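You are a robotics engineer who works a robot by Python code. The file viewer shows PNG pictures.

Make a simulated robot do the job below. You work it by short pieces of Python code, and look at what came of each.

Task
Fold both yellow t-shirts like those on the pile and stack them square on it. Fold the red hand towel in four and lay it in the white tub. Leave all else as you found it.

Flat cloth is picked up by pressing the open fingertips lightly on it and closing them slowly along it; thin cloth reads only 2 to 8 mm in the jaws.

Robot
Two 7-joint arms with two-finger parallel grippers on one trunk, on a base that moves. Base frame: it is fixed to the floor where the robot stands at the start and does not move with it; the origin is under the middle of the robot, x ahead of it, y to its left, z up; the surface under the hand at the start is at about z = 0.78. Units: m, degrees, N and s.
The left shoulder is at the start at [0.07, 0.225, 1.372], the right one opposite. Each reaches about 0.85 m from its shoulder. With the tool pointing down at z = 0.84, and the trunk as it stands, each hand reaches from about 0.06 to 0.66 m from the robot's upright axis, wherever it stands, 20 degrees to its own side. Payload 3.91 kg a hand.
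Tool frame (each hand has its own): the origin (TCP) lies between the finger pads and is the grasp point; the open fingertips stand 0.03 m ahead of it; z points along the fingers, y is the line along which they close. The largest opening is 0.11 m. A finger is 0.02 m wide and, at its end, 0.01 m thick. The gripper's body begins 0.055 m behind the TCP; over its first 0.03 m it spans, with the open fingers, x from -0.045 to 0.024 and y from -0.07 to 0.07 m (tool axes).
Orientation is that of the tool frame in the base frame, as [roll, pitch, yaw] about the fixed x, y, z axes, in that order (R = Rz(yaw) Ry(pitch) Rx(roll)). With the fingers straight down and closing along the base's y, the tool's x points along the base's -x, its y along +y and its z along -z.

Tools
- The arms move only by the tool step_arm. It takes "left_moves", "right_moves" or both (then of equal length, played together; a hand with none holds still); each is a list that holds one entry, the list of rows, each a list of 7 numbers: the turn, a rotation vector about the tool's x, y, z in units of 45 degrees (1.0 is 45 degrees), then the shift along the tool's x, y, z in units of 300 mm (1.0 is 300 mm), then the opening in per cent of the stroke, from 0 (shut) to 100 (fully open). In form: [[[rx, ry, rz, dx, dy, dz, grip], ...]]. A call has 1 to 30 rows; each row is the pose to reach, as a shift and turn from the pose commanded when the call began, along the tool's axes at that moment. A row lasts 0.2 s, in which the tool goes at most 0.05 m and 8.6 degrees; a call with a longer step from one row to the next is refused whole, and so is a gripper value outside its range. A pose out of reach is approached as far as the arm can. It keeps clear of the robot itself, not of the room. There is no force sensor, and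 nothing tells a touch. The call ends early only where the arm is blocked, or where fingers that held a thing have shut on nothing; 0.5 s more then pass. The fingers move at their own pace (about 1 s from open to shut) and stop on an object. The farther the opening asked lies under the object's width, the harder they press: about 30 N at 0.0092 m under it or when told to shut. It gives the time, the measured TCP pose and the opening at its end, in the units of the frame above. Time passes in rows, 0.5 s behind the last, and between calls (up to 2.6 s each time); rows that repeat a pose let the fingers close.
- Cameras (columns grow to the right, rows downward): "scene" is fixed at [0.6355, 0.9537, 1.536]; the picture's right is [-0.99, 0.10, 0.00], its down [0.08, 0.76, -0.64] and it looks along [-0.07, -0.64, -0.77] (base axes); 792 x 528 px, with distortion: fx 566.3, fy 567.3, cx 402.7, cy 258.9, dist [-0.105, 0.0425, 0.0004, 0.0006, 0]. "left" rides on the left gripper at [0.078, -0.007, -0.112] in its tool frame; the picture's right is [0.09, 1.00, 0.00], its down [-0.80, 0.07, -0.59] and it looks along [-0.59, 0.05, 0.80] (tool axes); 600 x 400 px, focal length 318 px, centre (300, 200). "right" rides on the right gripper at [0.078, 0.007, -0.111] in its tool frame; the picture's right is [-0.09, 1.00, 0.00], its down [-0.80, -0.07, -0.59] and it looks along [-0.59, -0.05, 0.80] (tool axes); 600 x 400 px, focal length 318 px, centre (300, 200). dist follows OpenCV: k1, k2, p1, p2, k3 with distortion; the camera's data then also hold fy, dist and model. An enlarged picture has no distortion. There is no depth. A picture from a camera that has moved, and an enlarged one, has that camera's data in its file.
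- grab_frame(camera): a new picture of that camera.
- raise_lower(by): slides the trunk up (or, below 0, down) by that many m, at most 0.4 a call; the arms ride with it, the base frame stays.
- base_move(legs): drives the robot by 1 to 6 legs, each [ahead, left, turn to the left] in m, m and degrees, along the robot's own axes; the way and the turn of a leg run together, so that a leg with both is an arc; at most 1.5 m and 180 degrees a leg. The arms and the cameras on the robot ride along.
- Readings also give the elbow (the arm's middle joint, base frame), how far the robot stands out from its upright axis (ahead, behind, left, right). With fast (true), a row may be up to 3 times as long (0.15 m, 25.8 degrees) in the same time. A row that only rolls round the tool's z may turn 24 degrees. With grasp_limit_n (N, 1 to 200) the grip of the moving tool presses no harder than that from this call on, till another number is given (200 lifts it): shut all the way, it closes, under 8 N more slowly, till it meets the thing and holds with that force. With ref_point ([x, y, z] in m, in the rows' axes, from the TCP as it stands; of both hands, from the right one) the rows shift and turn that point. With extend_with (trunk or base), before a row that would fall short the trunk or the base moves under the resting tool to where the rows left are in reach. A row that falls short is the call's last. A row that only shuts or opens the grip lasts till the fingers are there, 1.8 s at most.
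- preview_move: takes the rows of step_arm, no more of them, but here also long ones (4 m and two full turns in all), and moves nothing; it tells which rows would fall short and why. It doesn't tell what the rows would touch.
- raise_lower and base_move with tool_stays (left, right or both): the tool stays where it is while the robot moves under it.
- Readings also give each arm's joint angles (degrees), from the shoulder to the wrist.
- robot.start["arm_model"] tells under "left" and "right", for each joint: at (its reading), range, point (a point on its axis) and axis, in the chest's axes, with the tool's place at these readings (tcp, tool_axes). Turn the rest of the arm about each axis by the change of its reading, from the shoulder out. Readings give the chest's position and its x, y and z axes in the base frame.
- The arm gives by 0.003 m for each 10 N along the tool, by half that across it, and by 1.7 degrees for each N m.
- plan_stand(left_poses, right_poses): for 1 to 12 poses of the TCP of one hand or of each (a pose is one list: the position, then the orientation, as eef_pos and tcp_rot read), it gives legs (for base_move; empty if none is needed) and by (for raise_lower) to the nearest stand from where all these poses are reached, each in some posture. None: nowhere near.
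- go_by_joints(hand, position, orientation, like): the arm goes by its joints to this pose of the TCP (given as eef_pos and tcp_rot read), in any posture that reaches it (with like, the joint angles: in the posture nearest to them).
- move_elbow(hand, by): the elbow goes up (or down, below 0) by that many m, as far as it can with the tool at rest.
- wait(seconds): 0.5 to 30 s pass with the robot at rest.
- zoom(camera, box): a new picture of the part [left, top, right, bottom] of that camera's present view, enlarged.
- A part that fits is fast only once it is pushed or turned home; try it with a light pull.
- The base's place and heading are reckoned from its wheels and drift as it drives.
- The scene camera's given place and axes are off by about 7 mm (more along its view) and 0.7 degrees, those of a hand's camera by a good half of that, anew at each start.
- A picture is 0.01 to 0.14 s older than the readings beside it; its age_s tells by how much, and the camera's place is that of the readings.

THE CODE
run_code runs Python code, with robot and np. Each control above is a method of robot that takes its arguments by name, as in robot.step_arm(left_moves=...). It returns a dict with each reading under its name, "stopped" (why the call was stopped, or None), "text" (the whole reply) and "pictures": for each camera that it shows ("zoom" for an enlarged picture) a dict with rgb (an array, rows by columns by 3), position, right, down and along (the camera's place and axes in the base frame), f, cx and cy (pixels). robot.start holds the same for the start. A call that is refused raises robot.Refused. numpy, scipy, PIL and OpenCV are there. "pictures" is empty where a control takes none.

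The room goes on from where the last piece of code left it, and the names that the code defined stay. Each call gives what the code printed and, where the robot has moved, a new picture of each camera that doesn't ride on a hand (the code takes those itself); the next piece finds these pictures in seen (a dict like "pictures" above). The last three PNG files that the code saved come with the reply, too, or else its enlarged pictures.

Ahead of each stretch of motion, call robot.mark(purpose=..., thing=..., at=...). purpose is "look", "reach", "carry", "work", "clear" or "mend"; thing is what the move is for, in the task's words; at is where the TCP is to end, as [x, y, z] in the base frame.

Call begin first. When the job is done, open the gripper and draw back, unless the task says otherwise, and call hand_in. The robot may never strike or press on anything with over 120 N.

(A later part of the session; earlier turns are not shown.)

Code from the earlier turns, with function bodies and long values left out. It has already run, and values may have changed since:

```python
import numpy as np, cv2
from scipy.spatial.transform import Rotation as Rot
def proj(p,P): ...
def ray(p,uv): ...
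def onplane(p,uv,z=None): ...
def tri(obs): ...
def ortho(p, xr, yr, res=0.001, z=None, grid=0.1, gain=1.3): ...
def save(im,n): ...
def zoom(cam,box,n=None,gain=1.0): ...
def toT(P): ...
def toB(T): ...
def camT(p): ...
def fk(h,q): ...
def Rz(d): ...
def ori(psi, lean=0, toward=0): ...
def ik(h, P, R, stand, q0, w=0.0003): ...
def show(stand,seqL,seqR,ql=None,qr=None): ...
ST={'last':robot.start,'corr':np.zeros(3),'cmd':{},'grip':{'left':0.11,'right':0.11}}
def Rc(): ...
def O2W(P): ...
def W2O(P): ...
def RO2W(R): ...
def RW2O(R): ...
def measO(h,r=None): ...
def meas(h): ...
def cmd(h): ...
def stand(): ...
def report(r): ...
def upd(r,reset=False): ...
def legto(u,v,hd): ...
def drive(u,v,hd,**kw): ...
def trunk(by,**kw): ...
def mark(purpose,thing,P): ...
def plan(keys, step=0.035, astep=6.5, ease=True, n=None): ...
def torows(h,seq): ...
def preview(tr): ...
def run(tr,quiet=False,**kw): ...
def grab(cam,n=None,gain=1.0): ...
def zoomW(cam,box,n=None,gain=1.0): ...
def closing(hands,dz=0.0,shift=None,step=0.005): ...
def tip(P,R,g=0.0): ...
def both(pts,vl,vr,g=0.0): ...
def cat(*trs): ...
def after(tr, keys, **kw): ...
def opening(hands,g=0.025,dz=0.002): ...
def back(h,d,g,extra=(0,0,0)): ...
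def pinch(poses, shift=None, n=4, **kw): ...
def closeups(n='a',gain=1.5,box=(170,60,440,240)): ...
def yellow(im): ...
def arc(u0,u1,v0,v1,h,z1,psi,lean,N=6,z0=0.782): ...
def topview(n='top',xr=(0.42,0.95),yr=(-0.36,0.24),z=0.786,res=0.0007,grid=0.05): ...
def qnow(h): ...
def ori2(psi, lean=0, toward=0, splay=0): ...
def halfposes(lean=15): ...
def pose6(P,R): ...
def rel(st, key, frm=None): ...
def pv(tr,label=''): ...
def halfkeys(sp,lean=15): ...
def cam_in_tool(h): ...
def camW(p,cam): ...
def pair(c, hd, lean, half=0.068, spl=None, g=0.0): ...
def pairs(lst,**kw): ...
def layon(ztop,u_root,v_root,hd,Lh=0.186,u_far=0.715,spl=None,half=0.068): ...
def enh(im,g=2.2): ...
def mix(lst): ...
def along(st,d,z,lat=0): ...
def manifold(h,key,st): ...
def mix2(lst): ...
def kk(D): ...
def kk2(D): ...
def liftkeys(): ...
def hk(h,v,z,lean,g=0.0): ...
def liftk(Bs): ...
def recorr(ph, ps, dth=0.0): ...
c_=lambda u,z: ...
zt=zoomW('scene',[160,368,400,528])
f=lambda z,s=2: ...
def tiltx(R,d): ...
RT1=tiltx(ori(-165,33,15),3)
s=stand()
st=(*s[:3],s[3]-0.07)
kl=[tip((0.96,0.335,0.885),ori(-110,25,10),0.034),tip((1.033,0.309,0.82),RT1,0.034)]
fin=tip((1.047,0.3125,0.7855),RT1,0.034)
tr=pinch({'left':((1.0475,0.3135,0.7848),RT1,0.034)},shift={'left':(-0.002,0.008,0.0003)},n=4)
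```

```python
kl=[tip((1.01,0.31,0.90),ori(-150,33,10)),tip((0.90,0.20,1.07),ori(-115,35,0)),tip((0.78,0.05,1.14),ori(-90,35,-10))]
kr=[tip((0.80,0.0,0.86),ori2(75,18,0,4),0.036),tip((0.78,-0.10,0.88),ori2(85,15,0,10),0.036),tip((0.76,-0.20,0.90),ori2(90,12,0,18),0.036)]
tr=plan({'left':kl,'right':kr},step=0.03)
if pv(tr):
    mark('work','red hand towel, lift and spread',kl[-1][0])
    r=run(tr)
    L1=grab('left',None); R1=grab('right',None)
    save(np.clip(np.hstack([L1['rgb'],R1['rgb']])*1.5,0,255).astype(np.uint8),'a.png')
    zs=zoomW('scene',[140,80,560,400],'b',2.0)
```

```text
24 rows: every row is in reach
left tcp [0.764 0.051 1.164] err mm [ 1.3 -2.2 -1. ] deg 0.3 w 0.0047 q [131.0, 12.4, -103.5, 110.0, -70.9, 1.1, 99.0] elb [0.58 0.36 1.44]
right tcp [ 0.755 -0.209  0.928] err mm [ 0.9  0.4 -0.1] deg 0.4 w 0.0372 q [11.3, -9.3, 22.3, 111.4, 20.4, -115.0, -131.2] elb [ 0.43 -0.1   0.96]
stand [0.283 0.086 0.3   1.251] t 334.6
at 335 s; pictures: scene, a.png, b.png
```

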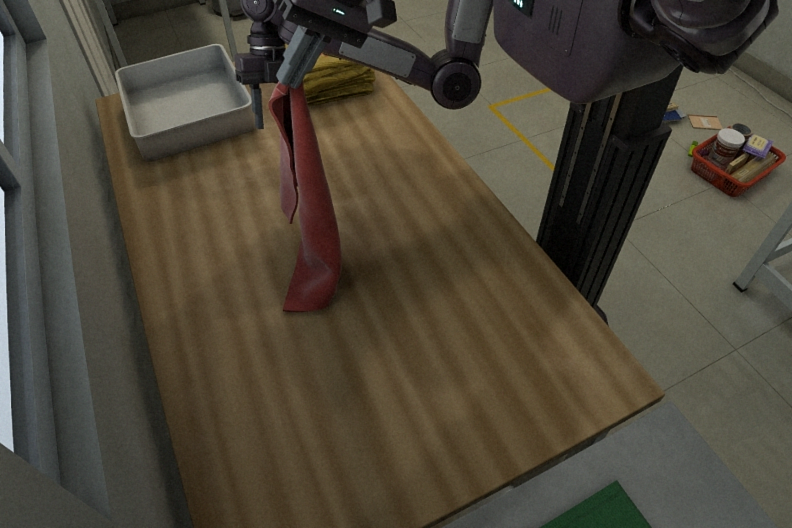

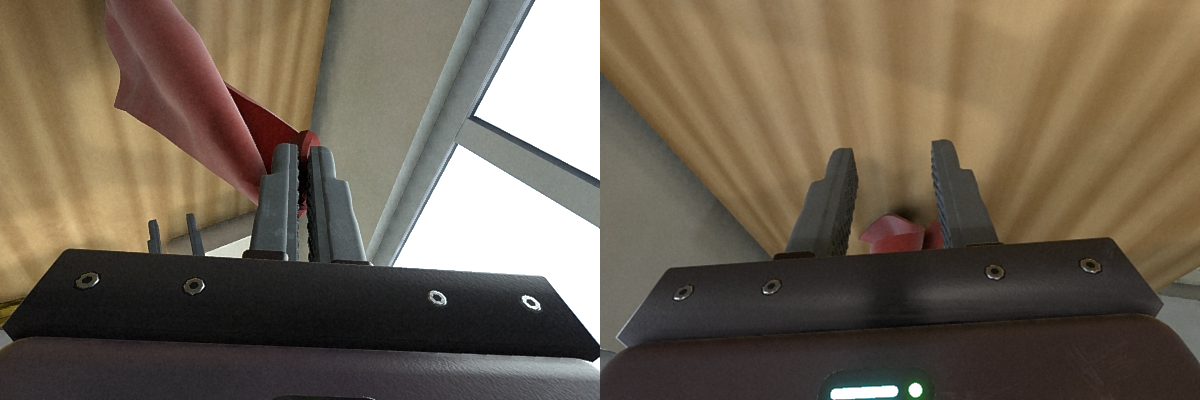

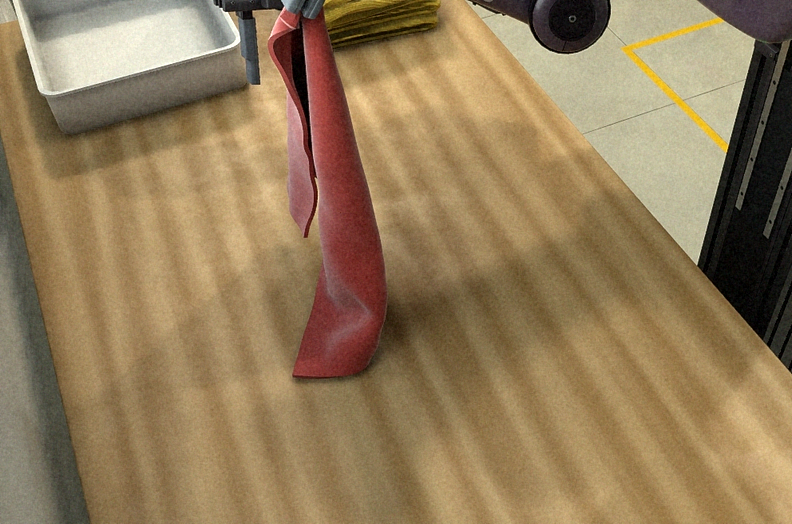

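```python
zr=zoomW('right',[230,180,350,260],'a',1.8); z2=zoomW('scene',[235,70,385,330]); save(np.clip(cv2.resize(z2['rgb'],None,fx=1.6,fy=1.6,interpolation=cv2.INTER_CUBIC)*2.4,0,255).astype(np.uint8),'b.png')
z3=zoomW('scene',[255,165,355,232],'c',2.4)
print(tri([(zs,(305,237)),(R1,(291,213))])); print(onplane(zs,[[293,377],[365,372]],0.785))
```

```text
(array([ 0.8  , -0.026,  0.821]), [0.0026549417223045648, 0.002654941722304401])
[[0.872 0.119 0.785]
 [0.804 0.146 0.785]]
at 335 s; pictures: a.png, b.png, c.png
```

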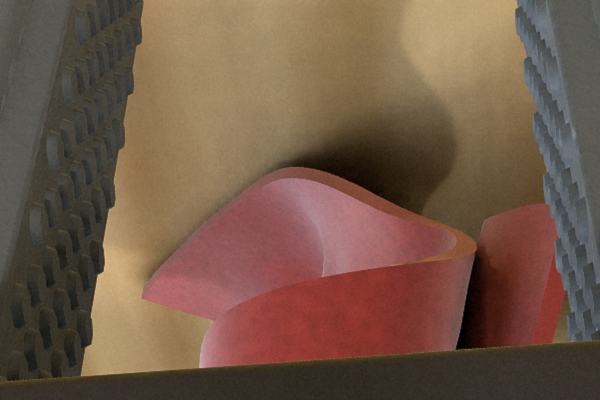

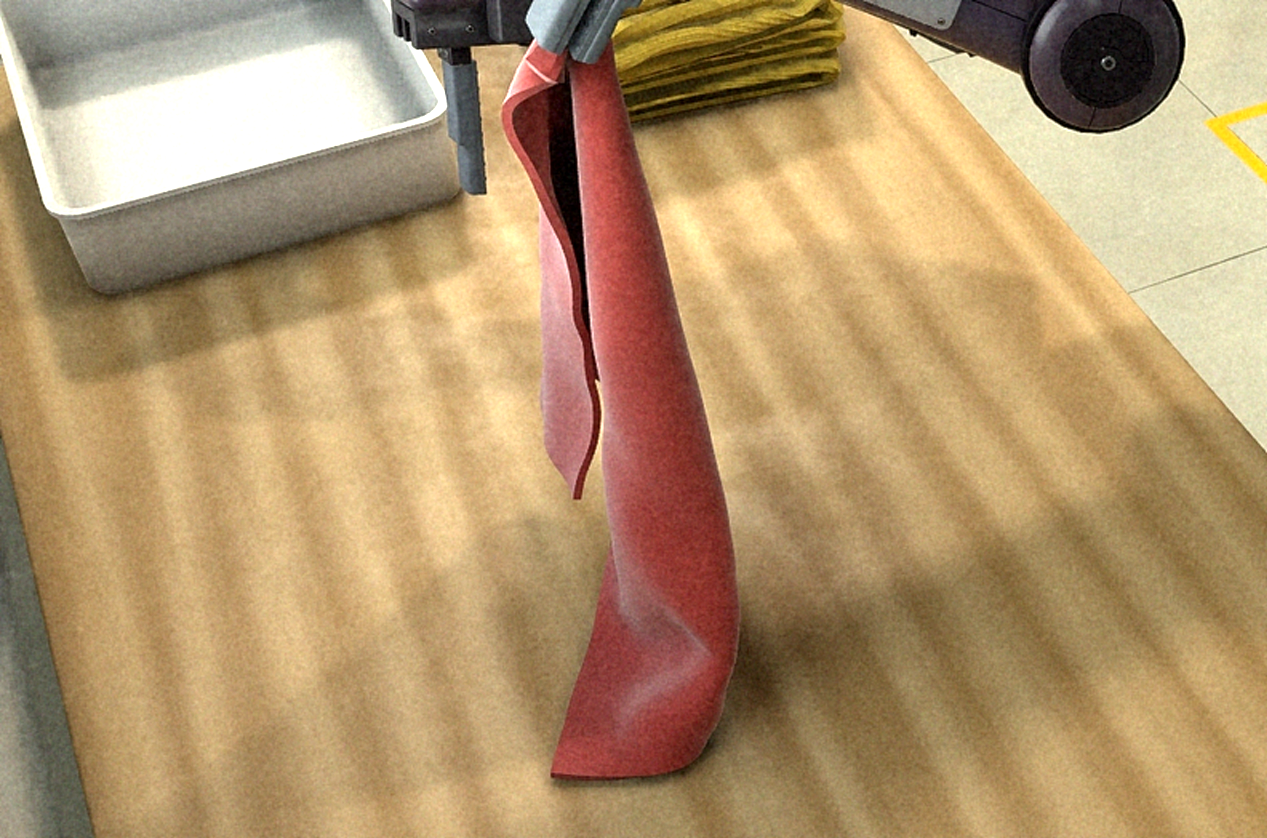

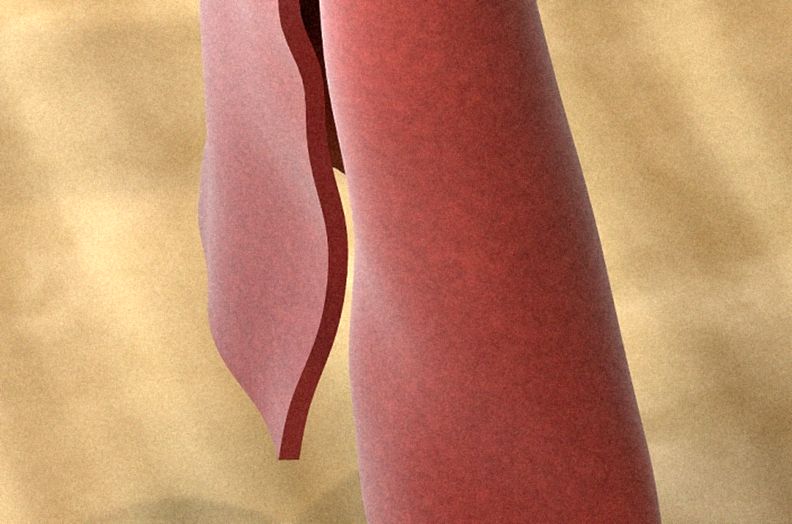

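```python
print(proj(R1,np.array([0.872,0.119,0.785])),proj(L1,np.array([0.872,0.119,0.785])))
for z in (0.85,0.88,0.9,0.92,0.95):
    P=onplane(zs,(305,237),z)[0]; print(P.round(3),proj(L1,P).round(0),proj(R1,P).round(0))
print(tri([(L1,(115,106)),(zr,(552,205))])); print(tri([(L1,(115,106)),(zr,(483,222))]))
zl=zoomW('left',[60,0,380,240]); save(np.clip(cv2.resize(zl['rgb'],None,fx=2,fy=2,interpolation=cv2.INTER_CUBIC)*2.0,0,255).astype(np.uint8),'a.png')
z4=zoomW('scene',[250,55,350,122],'b',2.4)
print(L1['position'],R1['position'])
```

```text
[259.789 238.796] [199.474 -81.12 ]
[0.808 0.002 0.85 ] [175.  53.] [280. 247.]
[0.814 0.031 0.88 ] [186.  33.] [273. 281.]
[0.817 0.051 0.9  ] [194.  17.] [268. 302.]
[0.821 0.07  0.92 ] [204.  -1.] [264. 324.]
[0.826 0.1   0.95 ] [222. -35.] [258. 354.]
(array([ 0.737, -0.055,  0.841]), [0.00356408742352682, 0.0035640874235267784])
(array([ 0.744, -0.053,  0.845]), [0.010160140680752756, 0.01016014068075273])
[0.702 0.138 1.239] [ 0.727 -0.321  1.005]
at 335 s; pictures: a.png, b.png
```

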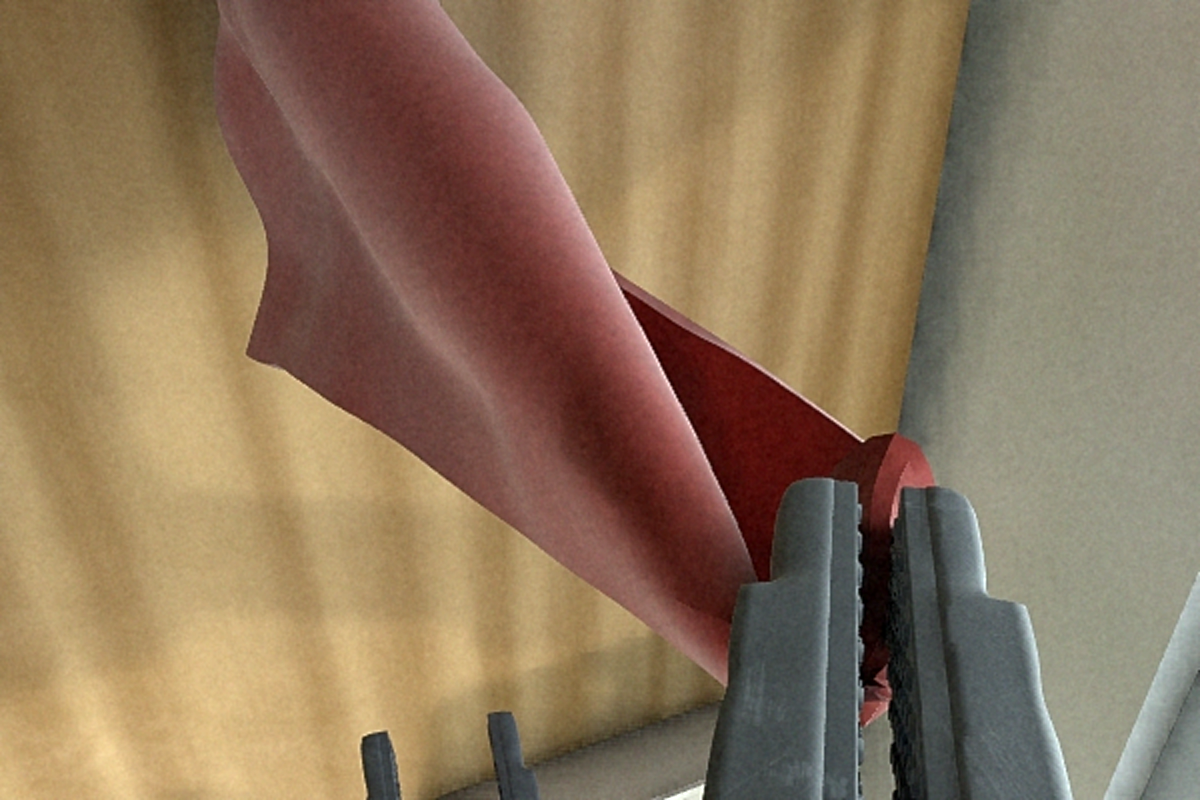

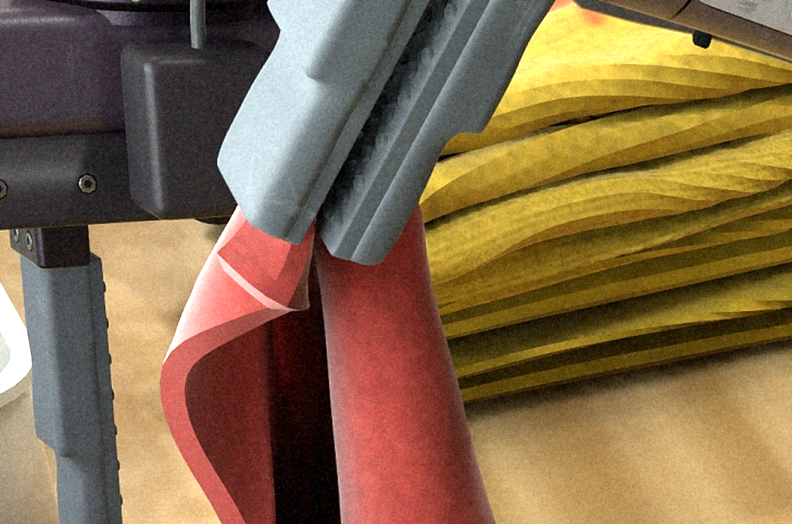

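```python
Y=np.array([0.737,-0.055,0.841])
RY=ori2(88,0,0,62); print(RY[:,2],RY[:,1])
pre=tip(Y-0.07*RY[:,2]+[0,0,0.012],RY,0.05)
sol=manifold('right',pre,stand())
for s_ in sol: print(s_)
def jpath(h,q0,q1,st):
    for t in np.linspace(0,1,9):
        a,b,pts=fk(h,q0+(q1-q0)*t); D=Rz(st[2]); o=np.array([st[0],st[1],st[3]])
        print(round(t,2),'tip',(D@(a+0.03*b[:,2])+o).round(2),'wrist',(D@pts[5]+o).round(2),'elb',(D@pts[3]+o).round(2),'cam',(D@(a+b@np.array([0.1,0,-0.11]))+o).round(2))
pv(plan({'right':[pre]}))
```

```text
[ 0.031  0.882 -0.469] [-0.999  0.035  0.   ]
(np.float64(1.07), [21.0, 51.0, -22.0, 80.0, -81.0, 25.0, 5.0])
(np.float64(1.12), [30.0, 61.0, -44.0, 84.0, -64.0, 37.0, 14.0])
(np.float64(1.16), [45.0, 67.0, -67.0, 88.0, -49.0, 44.0, 22.0])
(np.float64(1.19), [61.0, 69.0, -91.0, 90.0, -35.0, 47.0, 30.0])
(np.float64(1.21), [77.0, 69.0, -112.0, 91.0, -22.0, 50.0, 38.0])
(np.float64(1.24), [91.0, 66.0, -133.0, 92.0, -7.0, 51.0, 47.0])
 10 rows: right hand would fall short: row 2, 3, 4, 5, 6, 7, 8, 9, 10 (row 2: joint 6 at its end (1 is at the shoulder); short by 0.009 m and 5.0 degrees; another posture of the arm reaches the last pose; with extend_with the robot looks for a place from which the rows are in reach)
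at 335 s; pictures: scene
```

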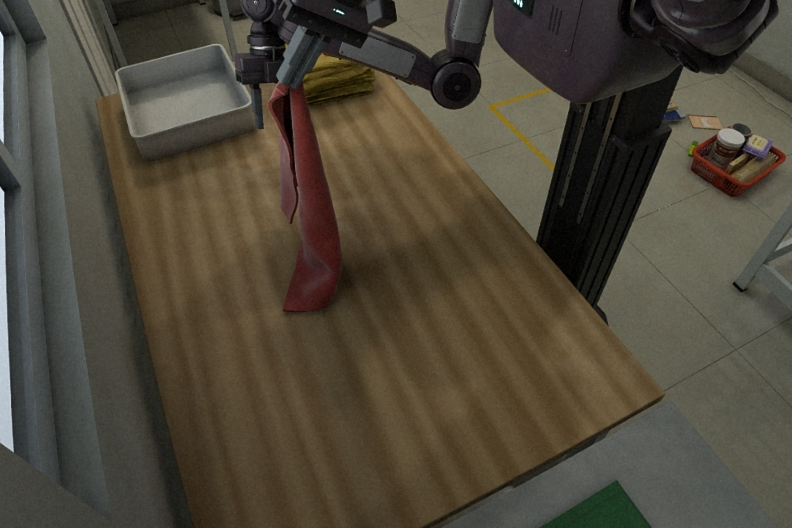

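```python
for q1 in ([45,67,-67,88,-49,44,22],[77,69,-112,91,-22,50,38]):
    print(q1); jpath('right',qnow('right'),np.array(q1,float),stand())
```

```text
[45, 67, -67, 88, -49, 44, 22]
0.0 tip [ 0.75 -0.2   0.9 ] wrist [ 0.71 -0.27  1.11] elb [ 0.43 -0.1   0.96] cam [ 0.73 -0.34  1.  ]
0.12 tip [ 0.86 -0.23  0.96] wrist [ 0.75 -0.23  1.15] elb [ 0.45 -0.15  0.97] cam [ 0.79 -0.33  1.08]
0.25 tip [ 0.94 -0.21  1.03] wrist [ 0.78 -0.18  1.17] elb [ 0.47 -0.19  0.98] cam [ 0.83 -0.29  1.14]
0.38 tip [ 0.99 -0.15  1.09] wrist [ 0.79 -0.14  1.17] elb [ 0.48 -0.24  1.  ] cam [ 0.87 -0.24  1.16]
0.5 tip [ 1.   -0.07  1.1 ] wrist [ 0.79 -0.12  1.14] elb [ 0.49 -0.28  1.03] cam [ 0.9  -0.2   1.14]
0.62 tip [ 0.97 -0.01  1.05] wrist [ 0.79 -0.13  1.11] elb [ 0.5  -0.32  1.06] cam [ 0.91 -0.17  1.08]
0.75 tip [ 0.91 -0.    0.98] wrist [ 0.79 -0.17  1.06] elb [ 0.49 -0.35  1.09] cam [ 0.9  -0.17  1.  ]
0.88 tip [ 0.83 -0.04  0.92] wrist [ 0.77 -0.23  1.02] elb [ 0.48 -0.38  1.13] cam [ 0.84 -0.21  0.92]
1.0 tip [ 0.74 -0.11  0.89] wrist [ 0.73 -0.31  0.99] elb [ 0.45 -0.41  1.16] cam [ 0.73 -0.28  0.87]
[77, 69, -112, 91, -22, 50, 38]
0.0 tip [ 0.75 -0.2   0.9 ] wrist [ 0.71 -0.27  1.11] elb [ 0.43 -0.1   0.96] cam [ 0.73 -0.34  1.  ]
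0.12 tip [ 0.88 -0.2   1.  ] wrist [ 0.76 -0.2   1.18] elb [ 0.47 -0.15  0.98] cam [ 0.8  -0.3   1.12]
0.25 tip [ 0.97 -0.14  1.11] wrist [ 0.78 -0.12  1.22] elb [ 0.51 -0.19  1.  ] cam [ 0.84 -0.23  1.19]
0.38 tip [ 1.   -0.04  1.19] wrist [ 0.78 -0.06  1.22] elb [ 0.53 -0.23  1.03] cam [ 0.87 -0.15  1.22]
0.5 tip [0.99 0.06 1.19] wrist [ 0.78 -0.03  1.19] elb [ 0.55 -0.28  1.07] cam [ 0.9  -0.09  1.2 ]
0.62 tip [0.95 0.1  1.12] wrist [ 0.79 -0.05  1.13] elb [ 0.55 -0.32  1.11] cam [ 0.91 -0.07  1.12]
0.75 tip [0.9  0.07 1.02] wrist [ 0.79 -0.11  1.08] elb [ 0.54 -0.36  1.15] cam [ 0.9  -0.1   1.02]
0.88 tip [ 0.83 -0.01  0.93] wrist [ 0.77 -0.2   1.03] elb [ 0.51 -0.39  1.19] cam [ 0.85 -0.18  0.93]
1.0 tip [ 0.74 -0.12  0.89] wrist [ 0.73 -0.31  0.99] elb [ 0.47 -0.41  1.22] cam [ 0.73 -0.29  0.87]
at 335 s; pictures: none, as the robot has not moved
```

```python
def test(dz):
    s=stand(); st=(*s[:3],s[3]+dz)
    kl=[tip((0.81,0.10,1.05),ori(-95,30,0)),tip((0.85,0.17,0.93),ori(-100,22,0)),tip((0.85,0.17,0.93),ori(-100,22,0)),tip((0.87,0.19,1.02),ori(-95,35,0)),tip((0.90,0.20,1.14),ori(-90,45,0)),tip((0.72,0.20,0.97),ori(-90,35,0)),tip((0.80,0.20,0.85),ori(-90,10,0))]
    kr=[tip((0.76,-0.14,0.87),ori2(75,8,0,5),0.036),tip((0.75,-0.05,0.83),ori2(62,0,0,0),0.036),tip((0.75,-0.05,0.781),ori2(62,0,0,0),0.036),tip((0.82,-0.08,0.93),ori2(80,25,0,0)),tip((0.90,-0.10,1.14),ori(90,45,0)),tip((0.72,-0.10,0.97),ori(90,35,0)),tip((0.80,-0.10,0.85),ori(90,10,0))]
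    pv(plan({'left':[rel(st,x) for x in kl],'right':[rel(st,x) for x in kr]}),str(dz))
test(0); test(0.07)
```

```text
0 38 rows: every row is in reach
0.07 40 rows: every row is in reach
at 335 s; pictures: scene
```

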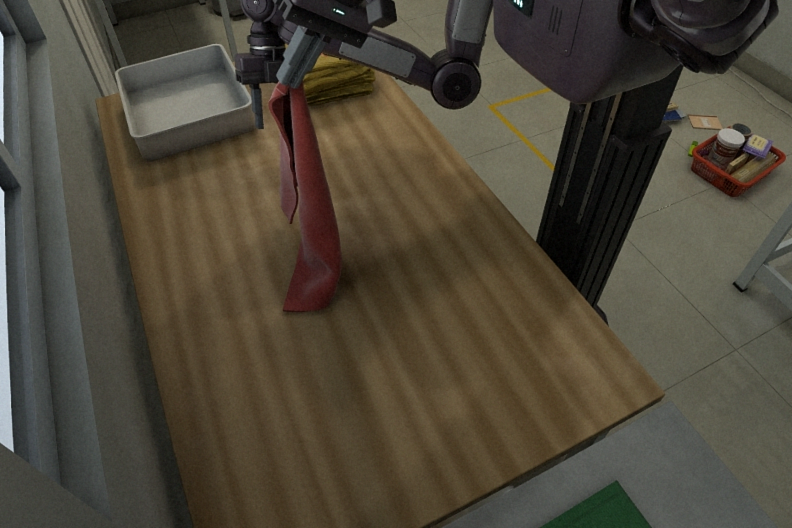

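```python
kl=[tip((0.785,0.05,1.078),ori(-92,33,-5)),tip((0.845,0.10,1.025),ori(-100,30,0)),tip((0.905,0.15,0.955),ori(-110,25,0))]
kr=[tip((0.757,-0.18,0.89),ori2(85,11,0,14),0.036),tip((0.752,-0.14,0.875),ori2(72,8,0,8),0.036),tip((0.745,-0.08,0.86),ori2(58,3,0,3),0.036)]
tr=plan({'left':kl,'right':kr},step=0.022)
if pv(tr):
    mark('reach','red hand towel, second corner',kr[-1][0])
    r=run(tr)
    L1=grab('left',None); R1=grab('right',None)
    save(np.clip(np.hstack([L1['rgb'],R1['rgb']])*1.5,0,255).astype(np.uint8),'a.png')
    zs=zoomW('scene',[170,150,440,330],'b',2.0)
    save(np.hstack([ortho(x,(0.66,0.92),(-0.14,0.14),0.0005,z=0.785,grid=0.02,gain=1.8) for x in (R1,zs)]),'c.png')
```

```text
16 rows: every row is in reach
left tcp [0.893 0.149 0.981] err mm [ 1.1 -1.4 -0.9] deg 0.1 w 0.0047 q [110.8, 13.5, -125.5, 86.3, -53.3, -2.2, 53.3] elb [0.63 0.36 1.35]
right tcp [ 0.743 -0.08   0.89 ] err mm [ 0.2  1.2 -0.3] deg 0.5 w 0.0372 q [5.5, 7.5, -18.5, 110.3, 29.5, -109.9, -67.5] elb [ 0.4  -0.17  0.96]
stand [0.283 0.086 0.3   1.252] t 339.1
at 339 s; pictures: scene, a.png, b.png, c.png
```

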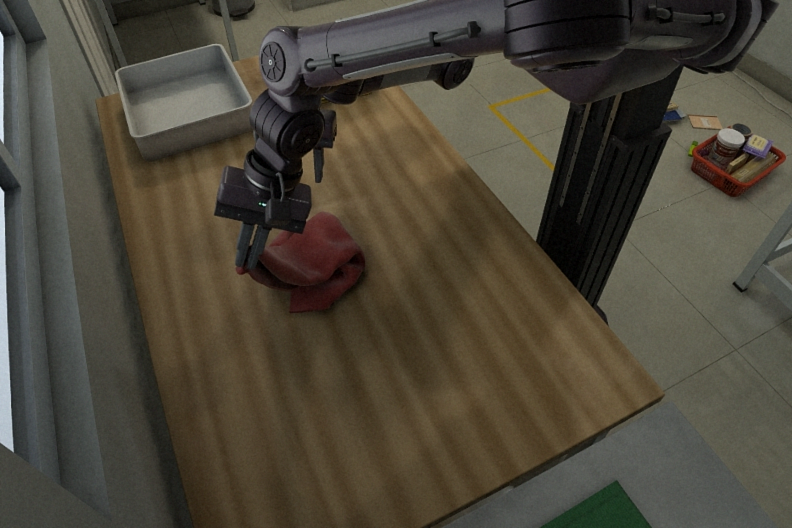

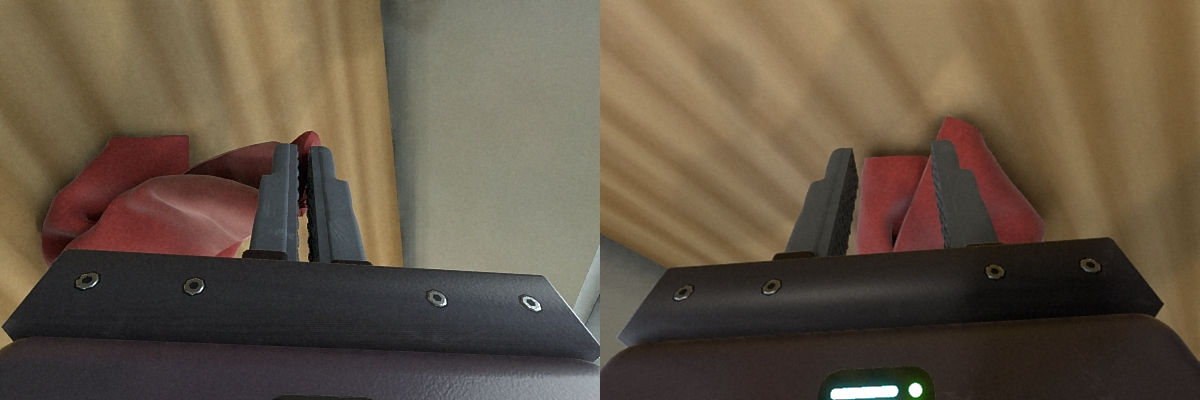

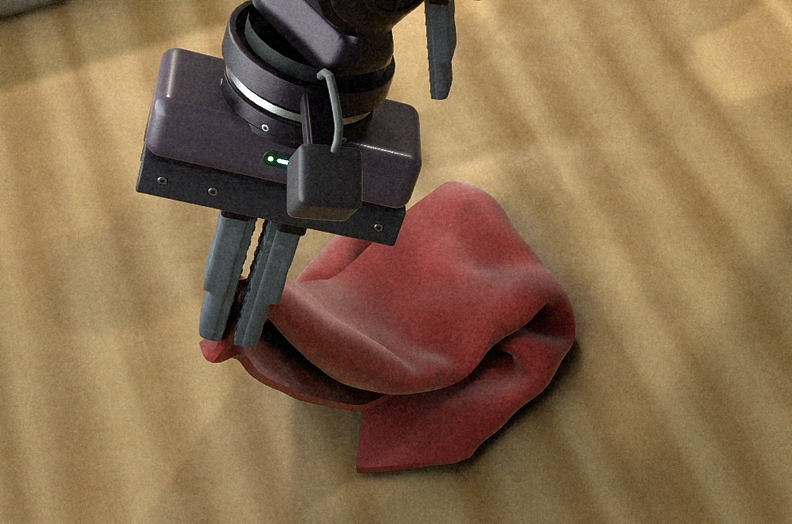

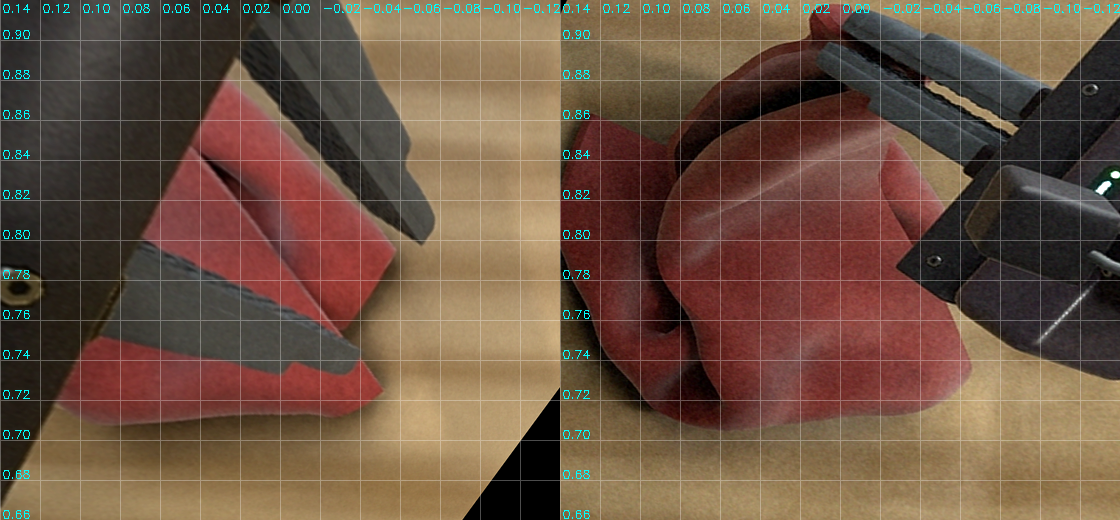

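```python
zr=zoomW('right',[240,100,460,255]); save(np.clip(cv2.resize(zr['rgb'],None,fx=2,fy=2,interpolation=cv2.INTER_CUBIC)*2.0,0,255).astype(np.uint8),'a.png')
z2=zoomW('scene',[260,195,380,275],'b',2.6)
zl=zoomW('left',[30,110,330,270]); save(np.clip(cv2.resize(zl['rgb'],None,fx=2,fy=2,interpolation=cv2.INTER_CUBIC)*2.0,0,255).astype(np.uint8),'c.png')
```

```text
at 339 s; pictures: a.png, b.png, c.png
```

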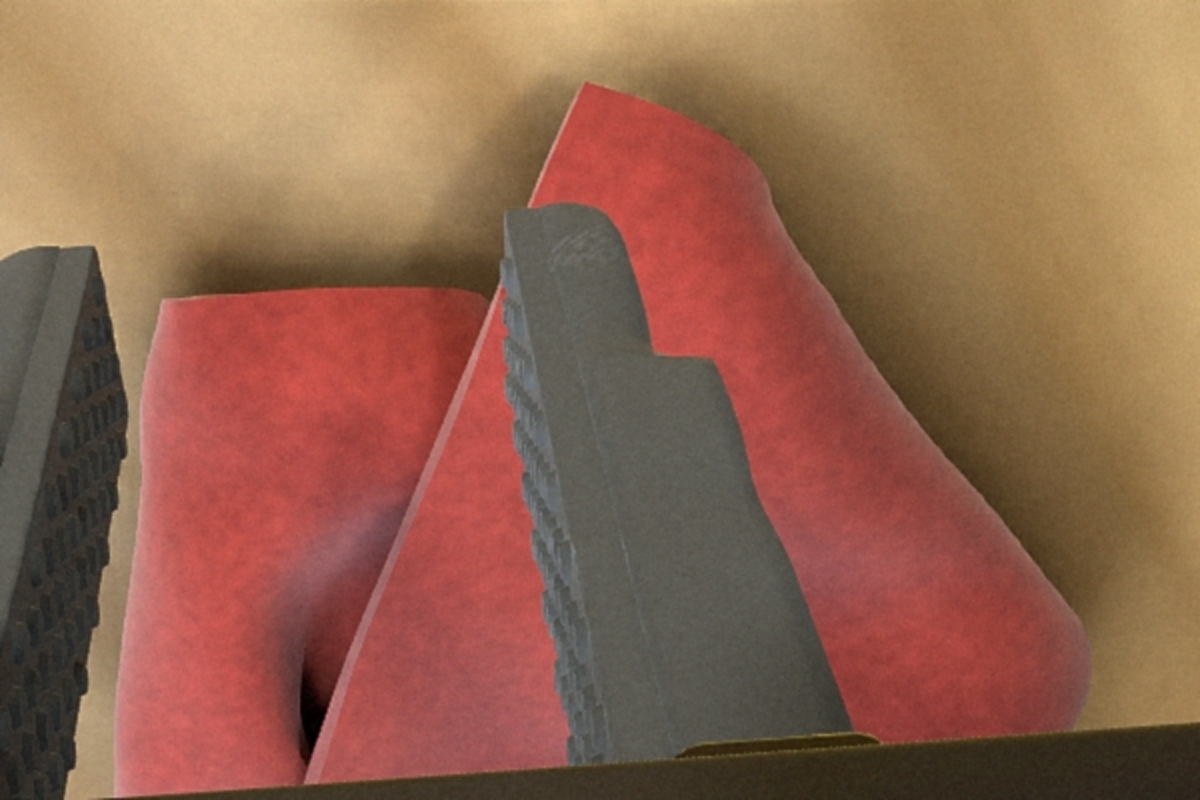

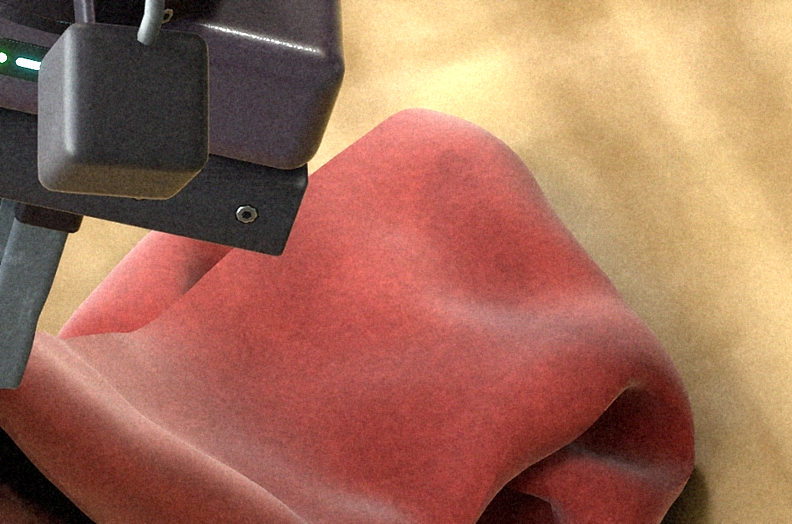

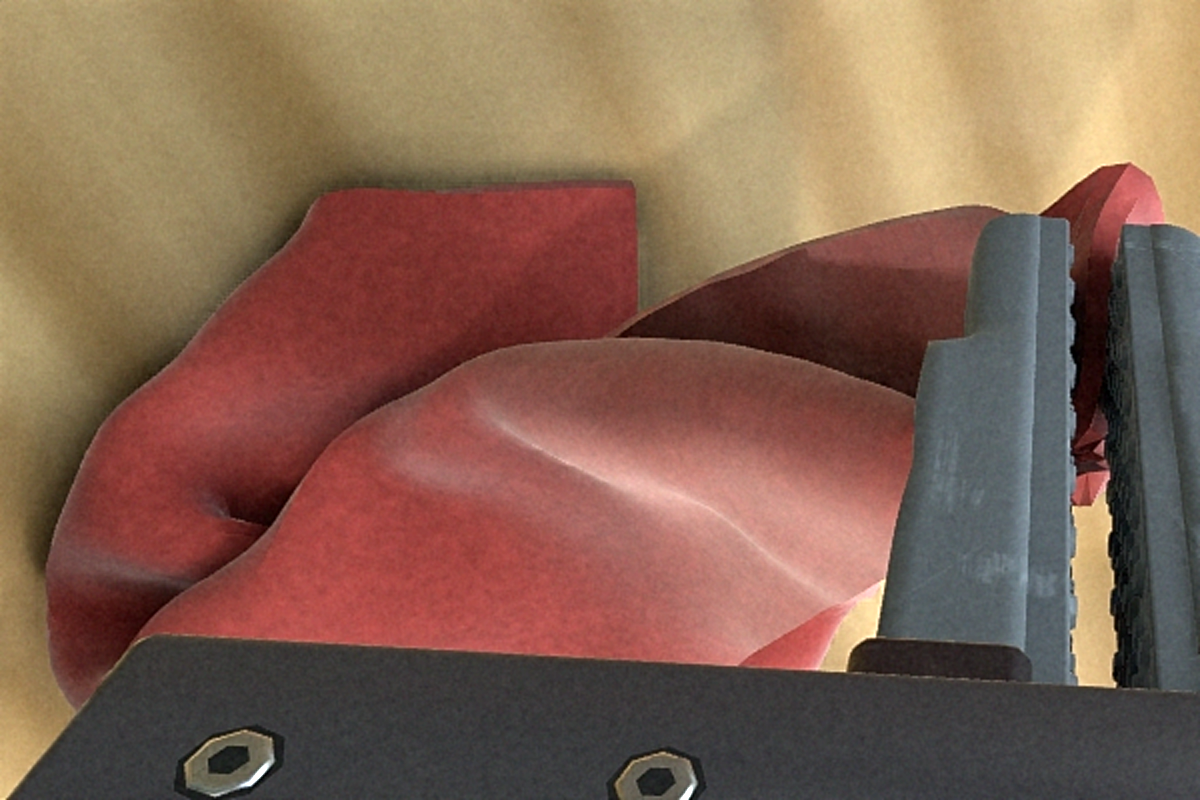

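```python
RR=ori2(42,-2,-48,3)
t1=plan({'right':[tip((0.727,-0.043,0.815),RR,0.028)]},n=5)
old=(dict(ST['cmd']),dict(ST['grip']))
ST['cmd']['right']=(W2O(t1['right'][-1][0]),RW2O(RR)); ST['grip']['right']=0.028
t2=pinch({'right':((0.7272,-0.042,0.7815),RR,0.028)},shift={'right':(-0.003,0.003,0)},n=3)
ST['cmd'],ST['grip']=old
tr=cat(t1,t2)
if pv(tr):
    mark('reach','red hand towel, second corner',(0.724,-0.039,0.812))
    r=run(tr); a=zoomW('right',(170,60,440,250),'a',1.8)
```

```text
16 rows: every row is in reach
left tcp [0.893 0.149 0.981] err mm [ 1.  -1.4 -0.9] deg 0.1 w 0.0047 q [110.7, 13.4, -125.5, 86.1, -53.2, -2.1, 53.3] elb [0.63 0.36 1.35]
right tcp [ 0.725 -0.039  0.814] err mm [1.7 1.4 1.9] deg 0.6 w 0.0032 q [2.0, 2.6, -22.5, 100.7, 35.2, -100.5, -53.9] elb [ 0.38 -0.15  0.95]
stand [0.283 0.086 0.3   1.252] t 348.7
at 349 s; pictures: scene, a.png
```

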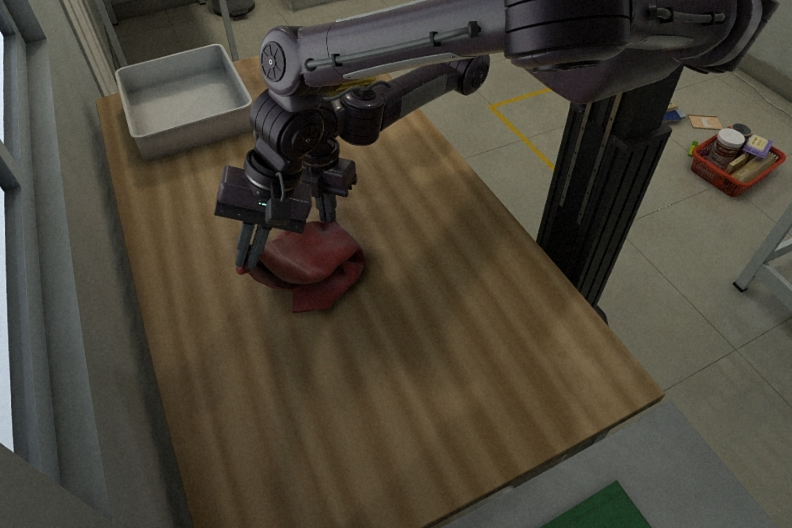

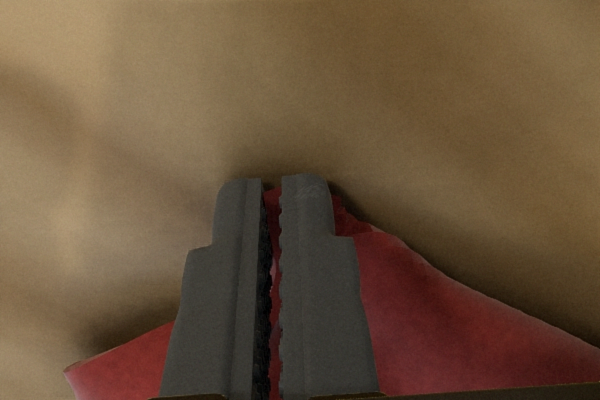

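```python
vc=0.06
def tw(u,z,lean,hf=0.149,vc_=None,hd=0,sl=-18): return ((u,vc if vc_ is None else vc_,z),hd,lean,hf,sl,0)
k={'left':[tip((0.905,0.175,1.03),ori2(-100,35,0,-8))],'right':[tip((0.80,-0.075,0.93),ori2(70,25,0,0))]}
k2=mix2([tw(0.90,1.145,45)]); k={h:k[h]+k2[h] for h in k}
tr=plan(k,step=0.03)
print([round(float(np.linalg.norm((a[0]+0.03*a[1][:,2])-(b[0]+0.03*b[1][:,2]))),3) for a,b in zip(tr['left'],tr['right'])])
if pv(tr):
    mark('work','red hand towel, lift and spread',k['left'][-1][0])
    r=run(tr)
    L1=grab('left',None); R1=grab('right',None)
    save(np.clip(np.hstack([L1['rgb'],R1['rgb']])*1.5,0,255).astype(np.uint8),'a.png')
    zs=zoomW('scene',[60,20,480,380],'b',2.0)
```

```text
[0.313, 0.31, 0.306, 0.302, 0.298, 0.295, 0.292, 0.289, 0.287, 0.286, 0.286, 0.286, 0.288, 0.29, 0.293, 0.296, 0.297, 0.298]
 18 rows: every row is in reach
left tcp [0.881 0.198 1.165] err mm [ 1.2 -2.2 -0.5] deg 0.2 w 0.0047 q [132.2, 12.1, -122.0, 98.1, -76.2, -8.5, 87.2] elb [0.58 0.36 1.44]
right tcp [ 0.878 -0.088  1.166] err mm [-0.6  1.4 -0. ] deg 0.5 w 0.0029 q [33.8, 6.4, -14.6, 115.4, 14.6, -102.7, -88.6] elb [ 0.54 -0.17  1.01]
stand [0.283 0.086 0.3   1.252] t 352.7
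at 355 s; pictures: scene, a.png, b.png
```

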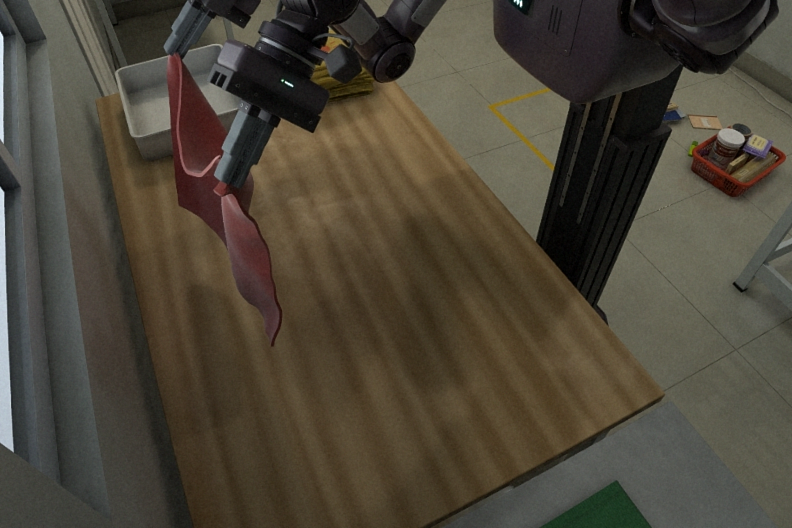

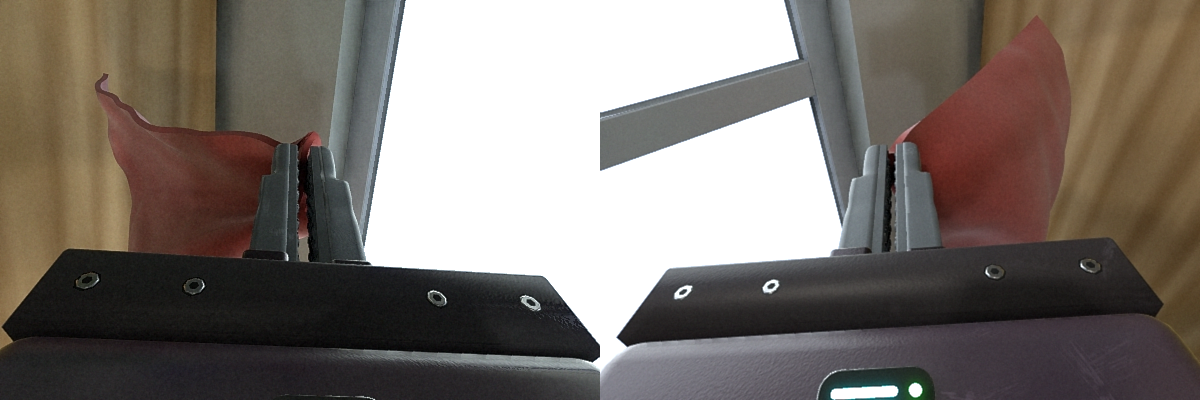

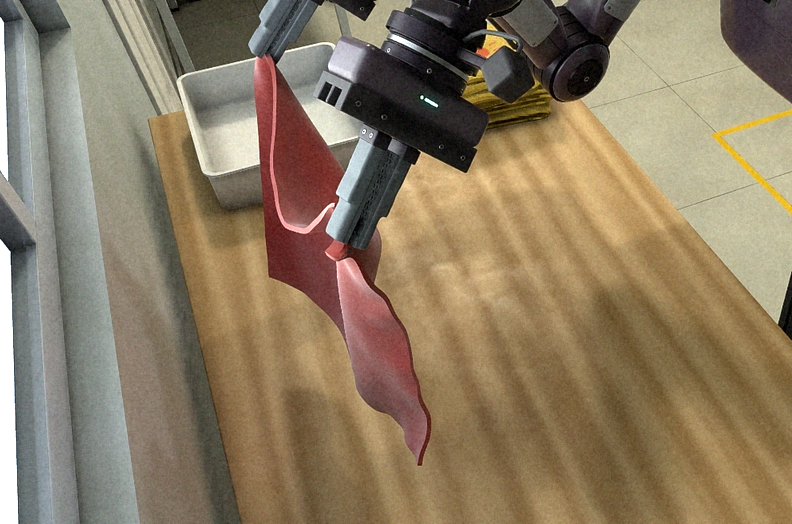

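```python
print('lowL',tri([(L1,(104,74)),(zs,(420,464))])); print('lowR',tri([(R1,(436,16)),(zs,(268,277))]))
for uv in ((272,120),(275,200),(285,226),(300,231),(318,218),(332,205)):
    d=ray(zs,uv)[0]; print(uv,[ (zs['position']+d*(v-zs['position'][1])/d[1]).round(3).tolist() for v in (0.0,0.06,0.12)])
z2=zoomW('scene',[150,40,300,240],'b',2.4)
```

```text
lowL (array([0.897, 0.241, 0.888]), [0.0018898690409503462, 0.0018898690409503583])
lowR (array([ 0.976, -0.113,  0.859]), [0.0035367904187365985, 0.003536790418736733])
(272, 120) [[0.915, 0.0, 1.129], [0.916, 0.06, 1.166], [0.918, 0.12, 1.202]]
(275, 200) [[0.938, 0.0, 1.047], [0.937, 0.06, 1.091], [0.936, 0.12, 1.135]]
(285, 226) [[0.938, 0.0, 1.014], [0.937, 0.06, 1.061], [0.936, 0.12, 1.108]]
(300, 231) [[0.926, 0.0, 1.003], [0.926, 0.06, 1.051], [0.927, 0.12, 1.098]]
(318, 218) [[0.905, 0.0, 1.012], [0.907, 0.06, 1.059], [0.91, 0.12, 1.106]]
(332, 205) [[0.888, 0.0, 1.023], [0.892, 0.06, 1.069], [0.896, 0.12, 1.115]]
at 357 s; pictures: b.png
```

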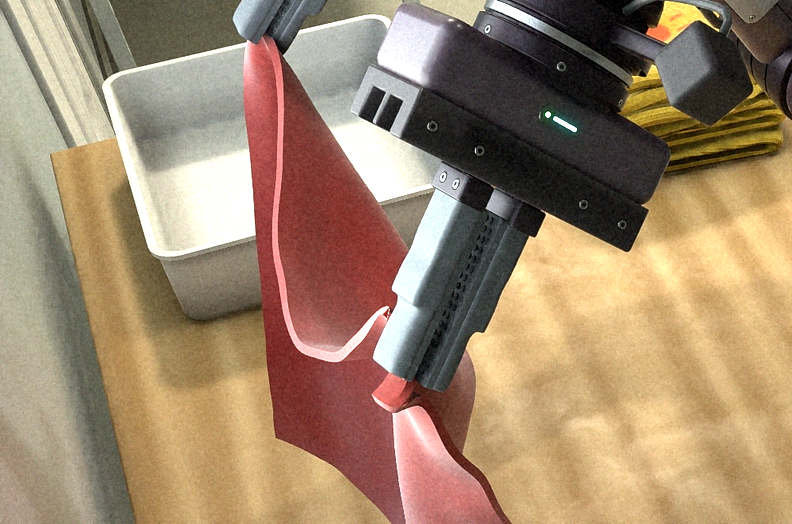

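```python
k=mix2([tw(0.90,1.13,45,hf=0.173)])
tr=plan(k,n=5)
if pv(tr):
    r=run(tr)
    L1=grab('left',None); R1=grab('right',None)
    save(np.clip(np.hstack([L1['rgb'],R1['rgb']])*1.5,0,255).astype(np.uint8),'a.png')
    zs=zoomW('scene',[60,20,480,380],'b',2.0)
```

```text
5 rows: every row is in reach
left tcp [0.881 0.222 1.149] err mm [ 1.2 -2.2 -0.9] deg 0.2 w 0.0047 q [131.4, 15.9, -123.8, 101.2, -74.6, -11.5, 86.7] elb [0.58 0.38 1.44]
right tcp [ 0.879 -0.111  1.152] err mm [-0.1  1.6  0.4] deg 0.4 w 0.0029 q [30.4, 5.3, -10.0, 116.2, 14.1, -100.5, -92.7] elb [ 0.52 -0.16  1.  ]
stand [0.283 0.086 0.3   1.252] t 358.2
at 360 s; pictures: scene, a.png, b.png
```

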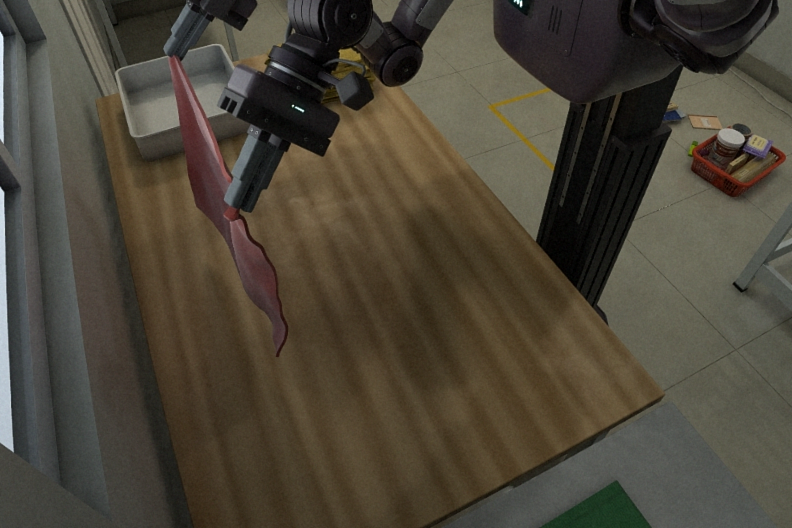

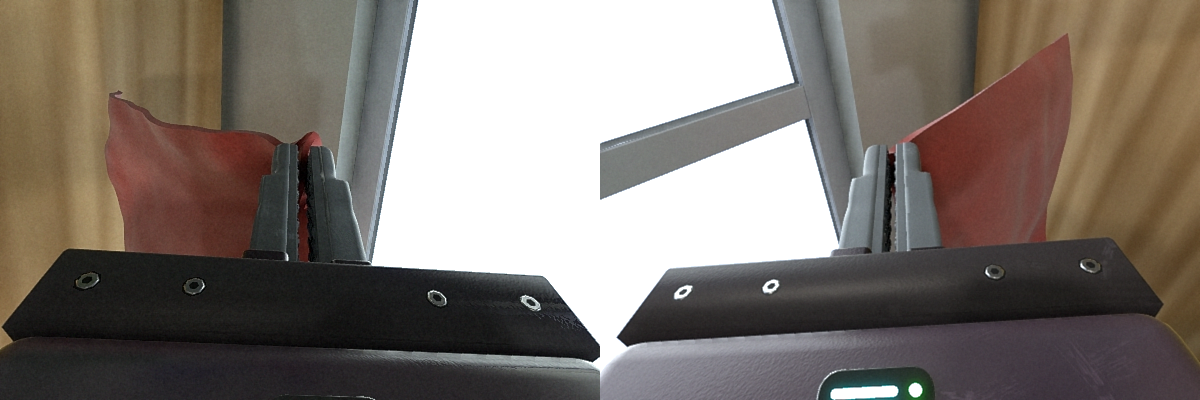

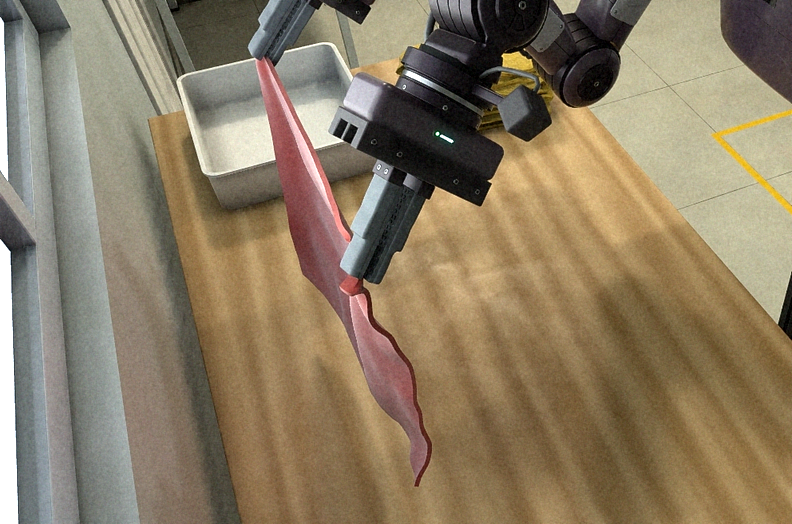

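```python
p=grab('scene','s.png')
print(stand())
```

```text
(np.float64(0.2830151802757343), np.float64(0.0859835519174714), np.float64(0.29999999999999993), 1.2521)
at 360 s; pictures: s.png.png
```

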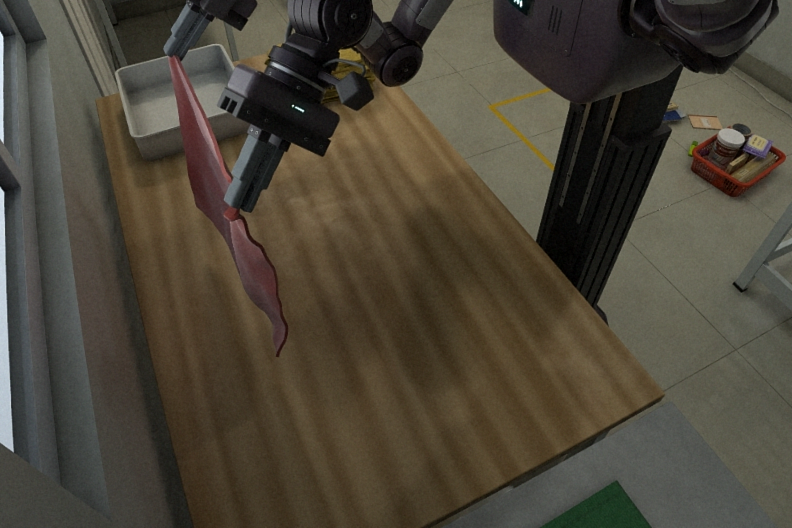

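```python
a=grab('left',gain=1.4); b=grab('right')
save(np.clip(np.hstack([a['rgb'],b['rgb']])*1.5,0,255).astype(np.uint8),'h.png')
zs=zoomW('scene',[100,20,400,380],'z',1.5)
for h in ('left','right'):
    P,R=cmd(h); print(h,(P+0.03*R[:,2]).round(4),R.round(3))
```

```text
left [0.9   0.233 1.13 ] [[-0.219  0.707  0.672]
 [ 0.951  0.     0.309]
 [ 0.219  0.707 -0.672]]
right [ 0.9   -0.113  1.13 ] [[-0.    -0.707  0.707]
 [-1.     0.    -0.   ]
 [-0.    -0.707 -0.707]]
at 360 s; pictures: h.png, z.png
```

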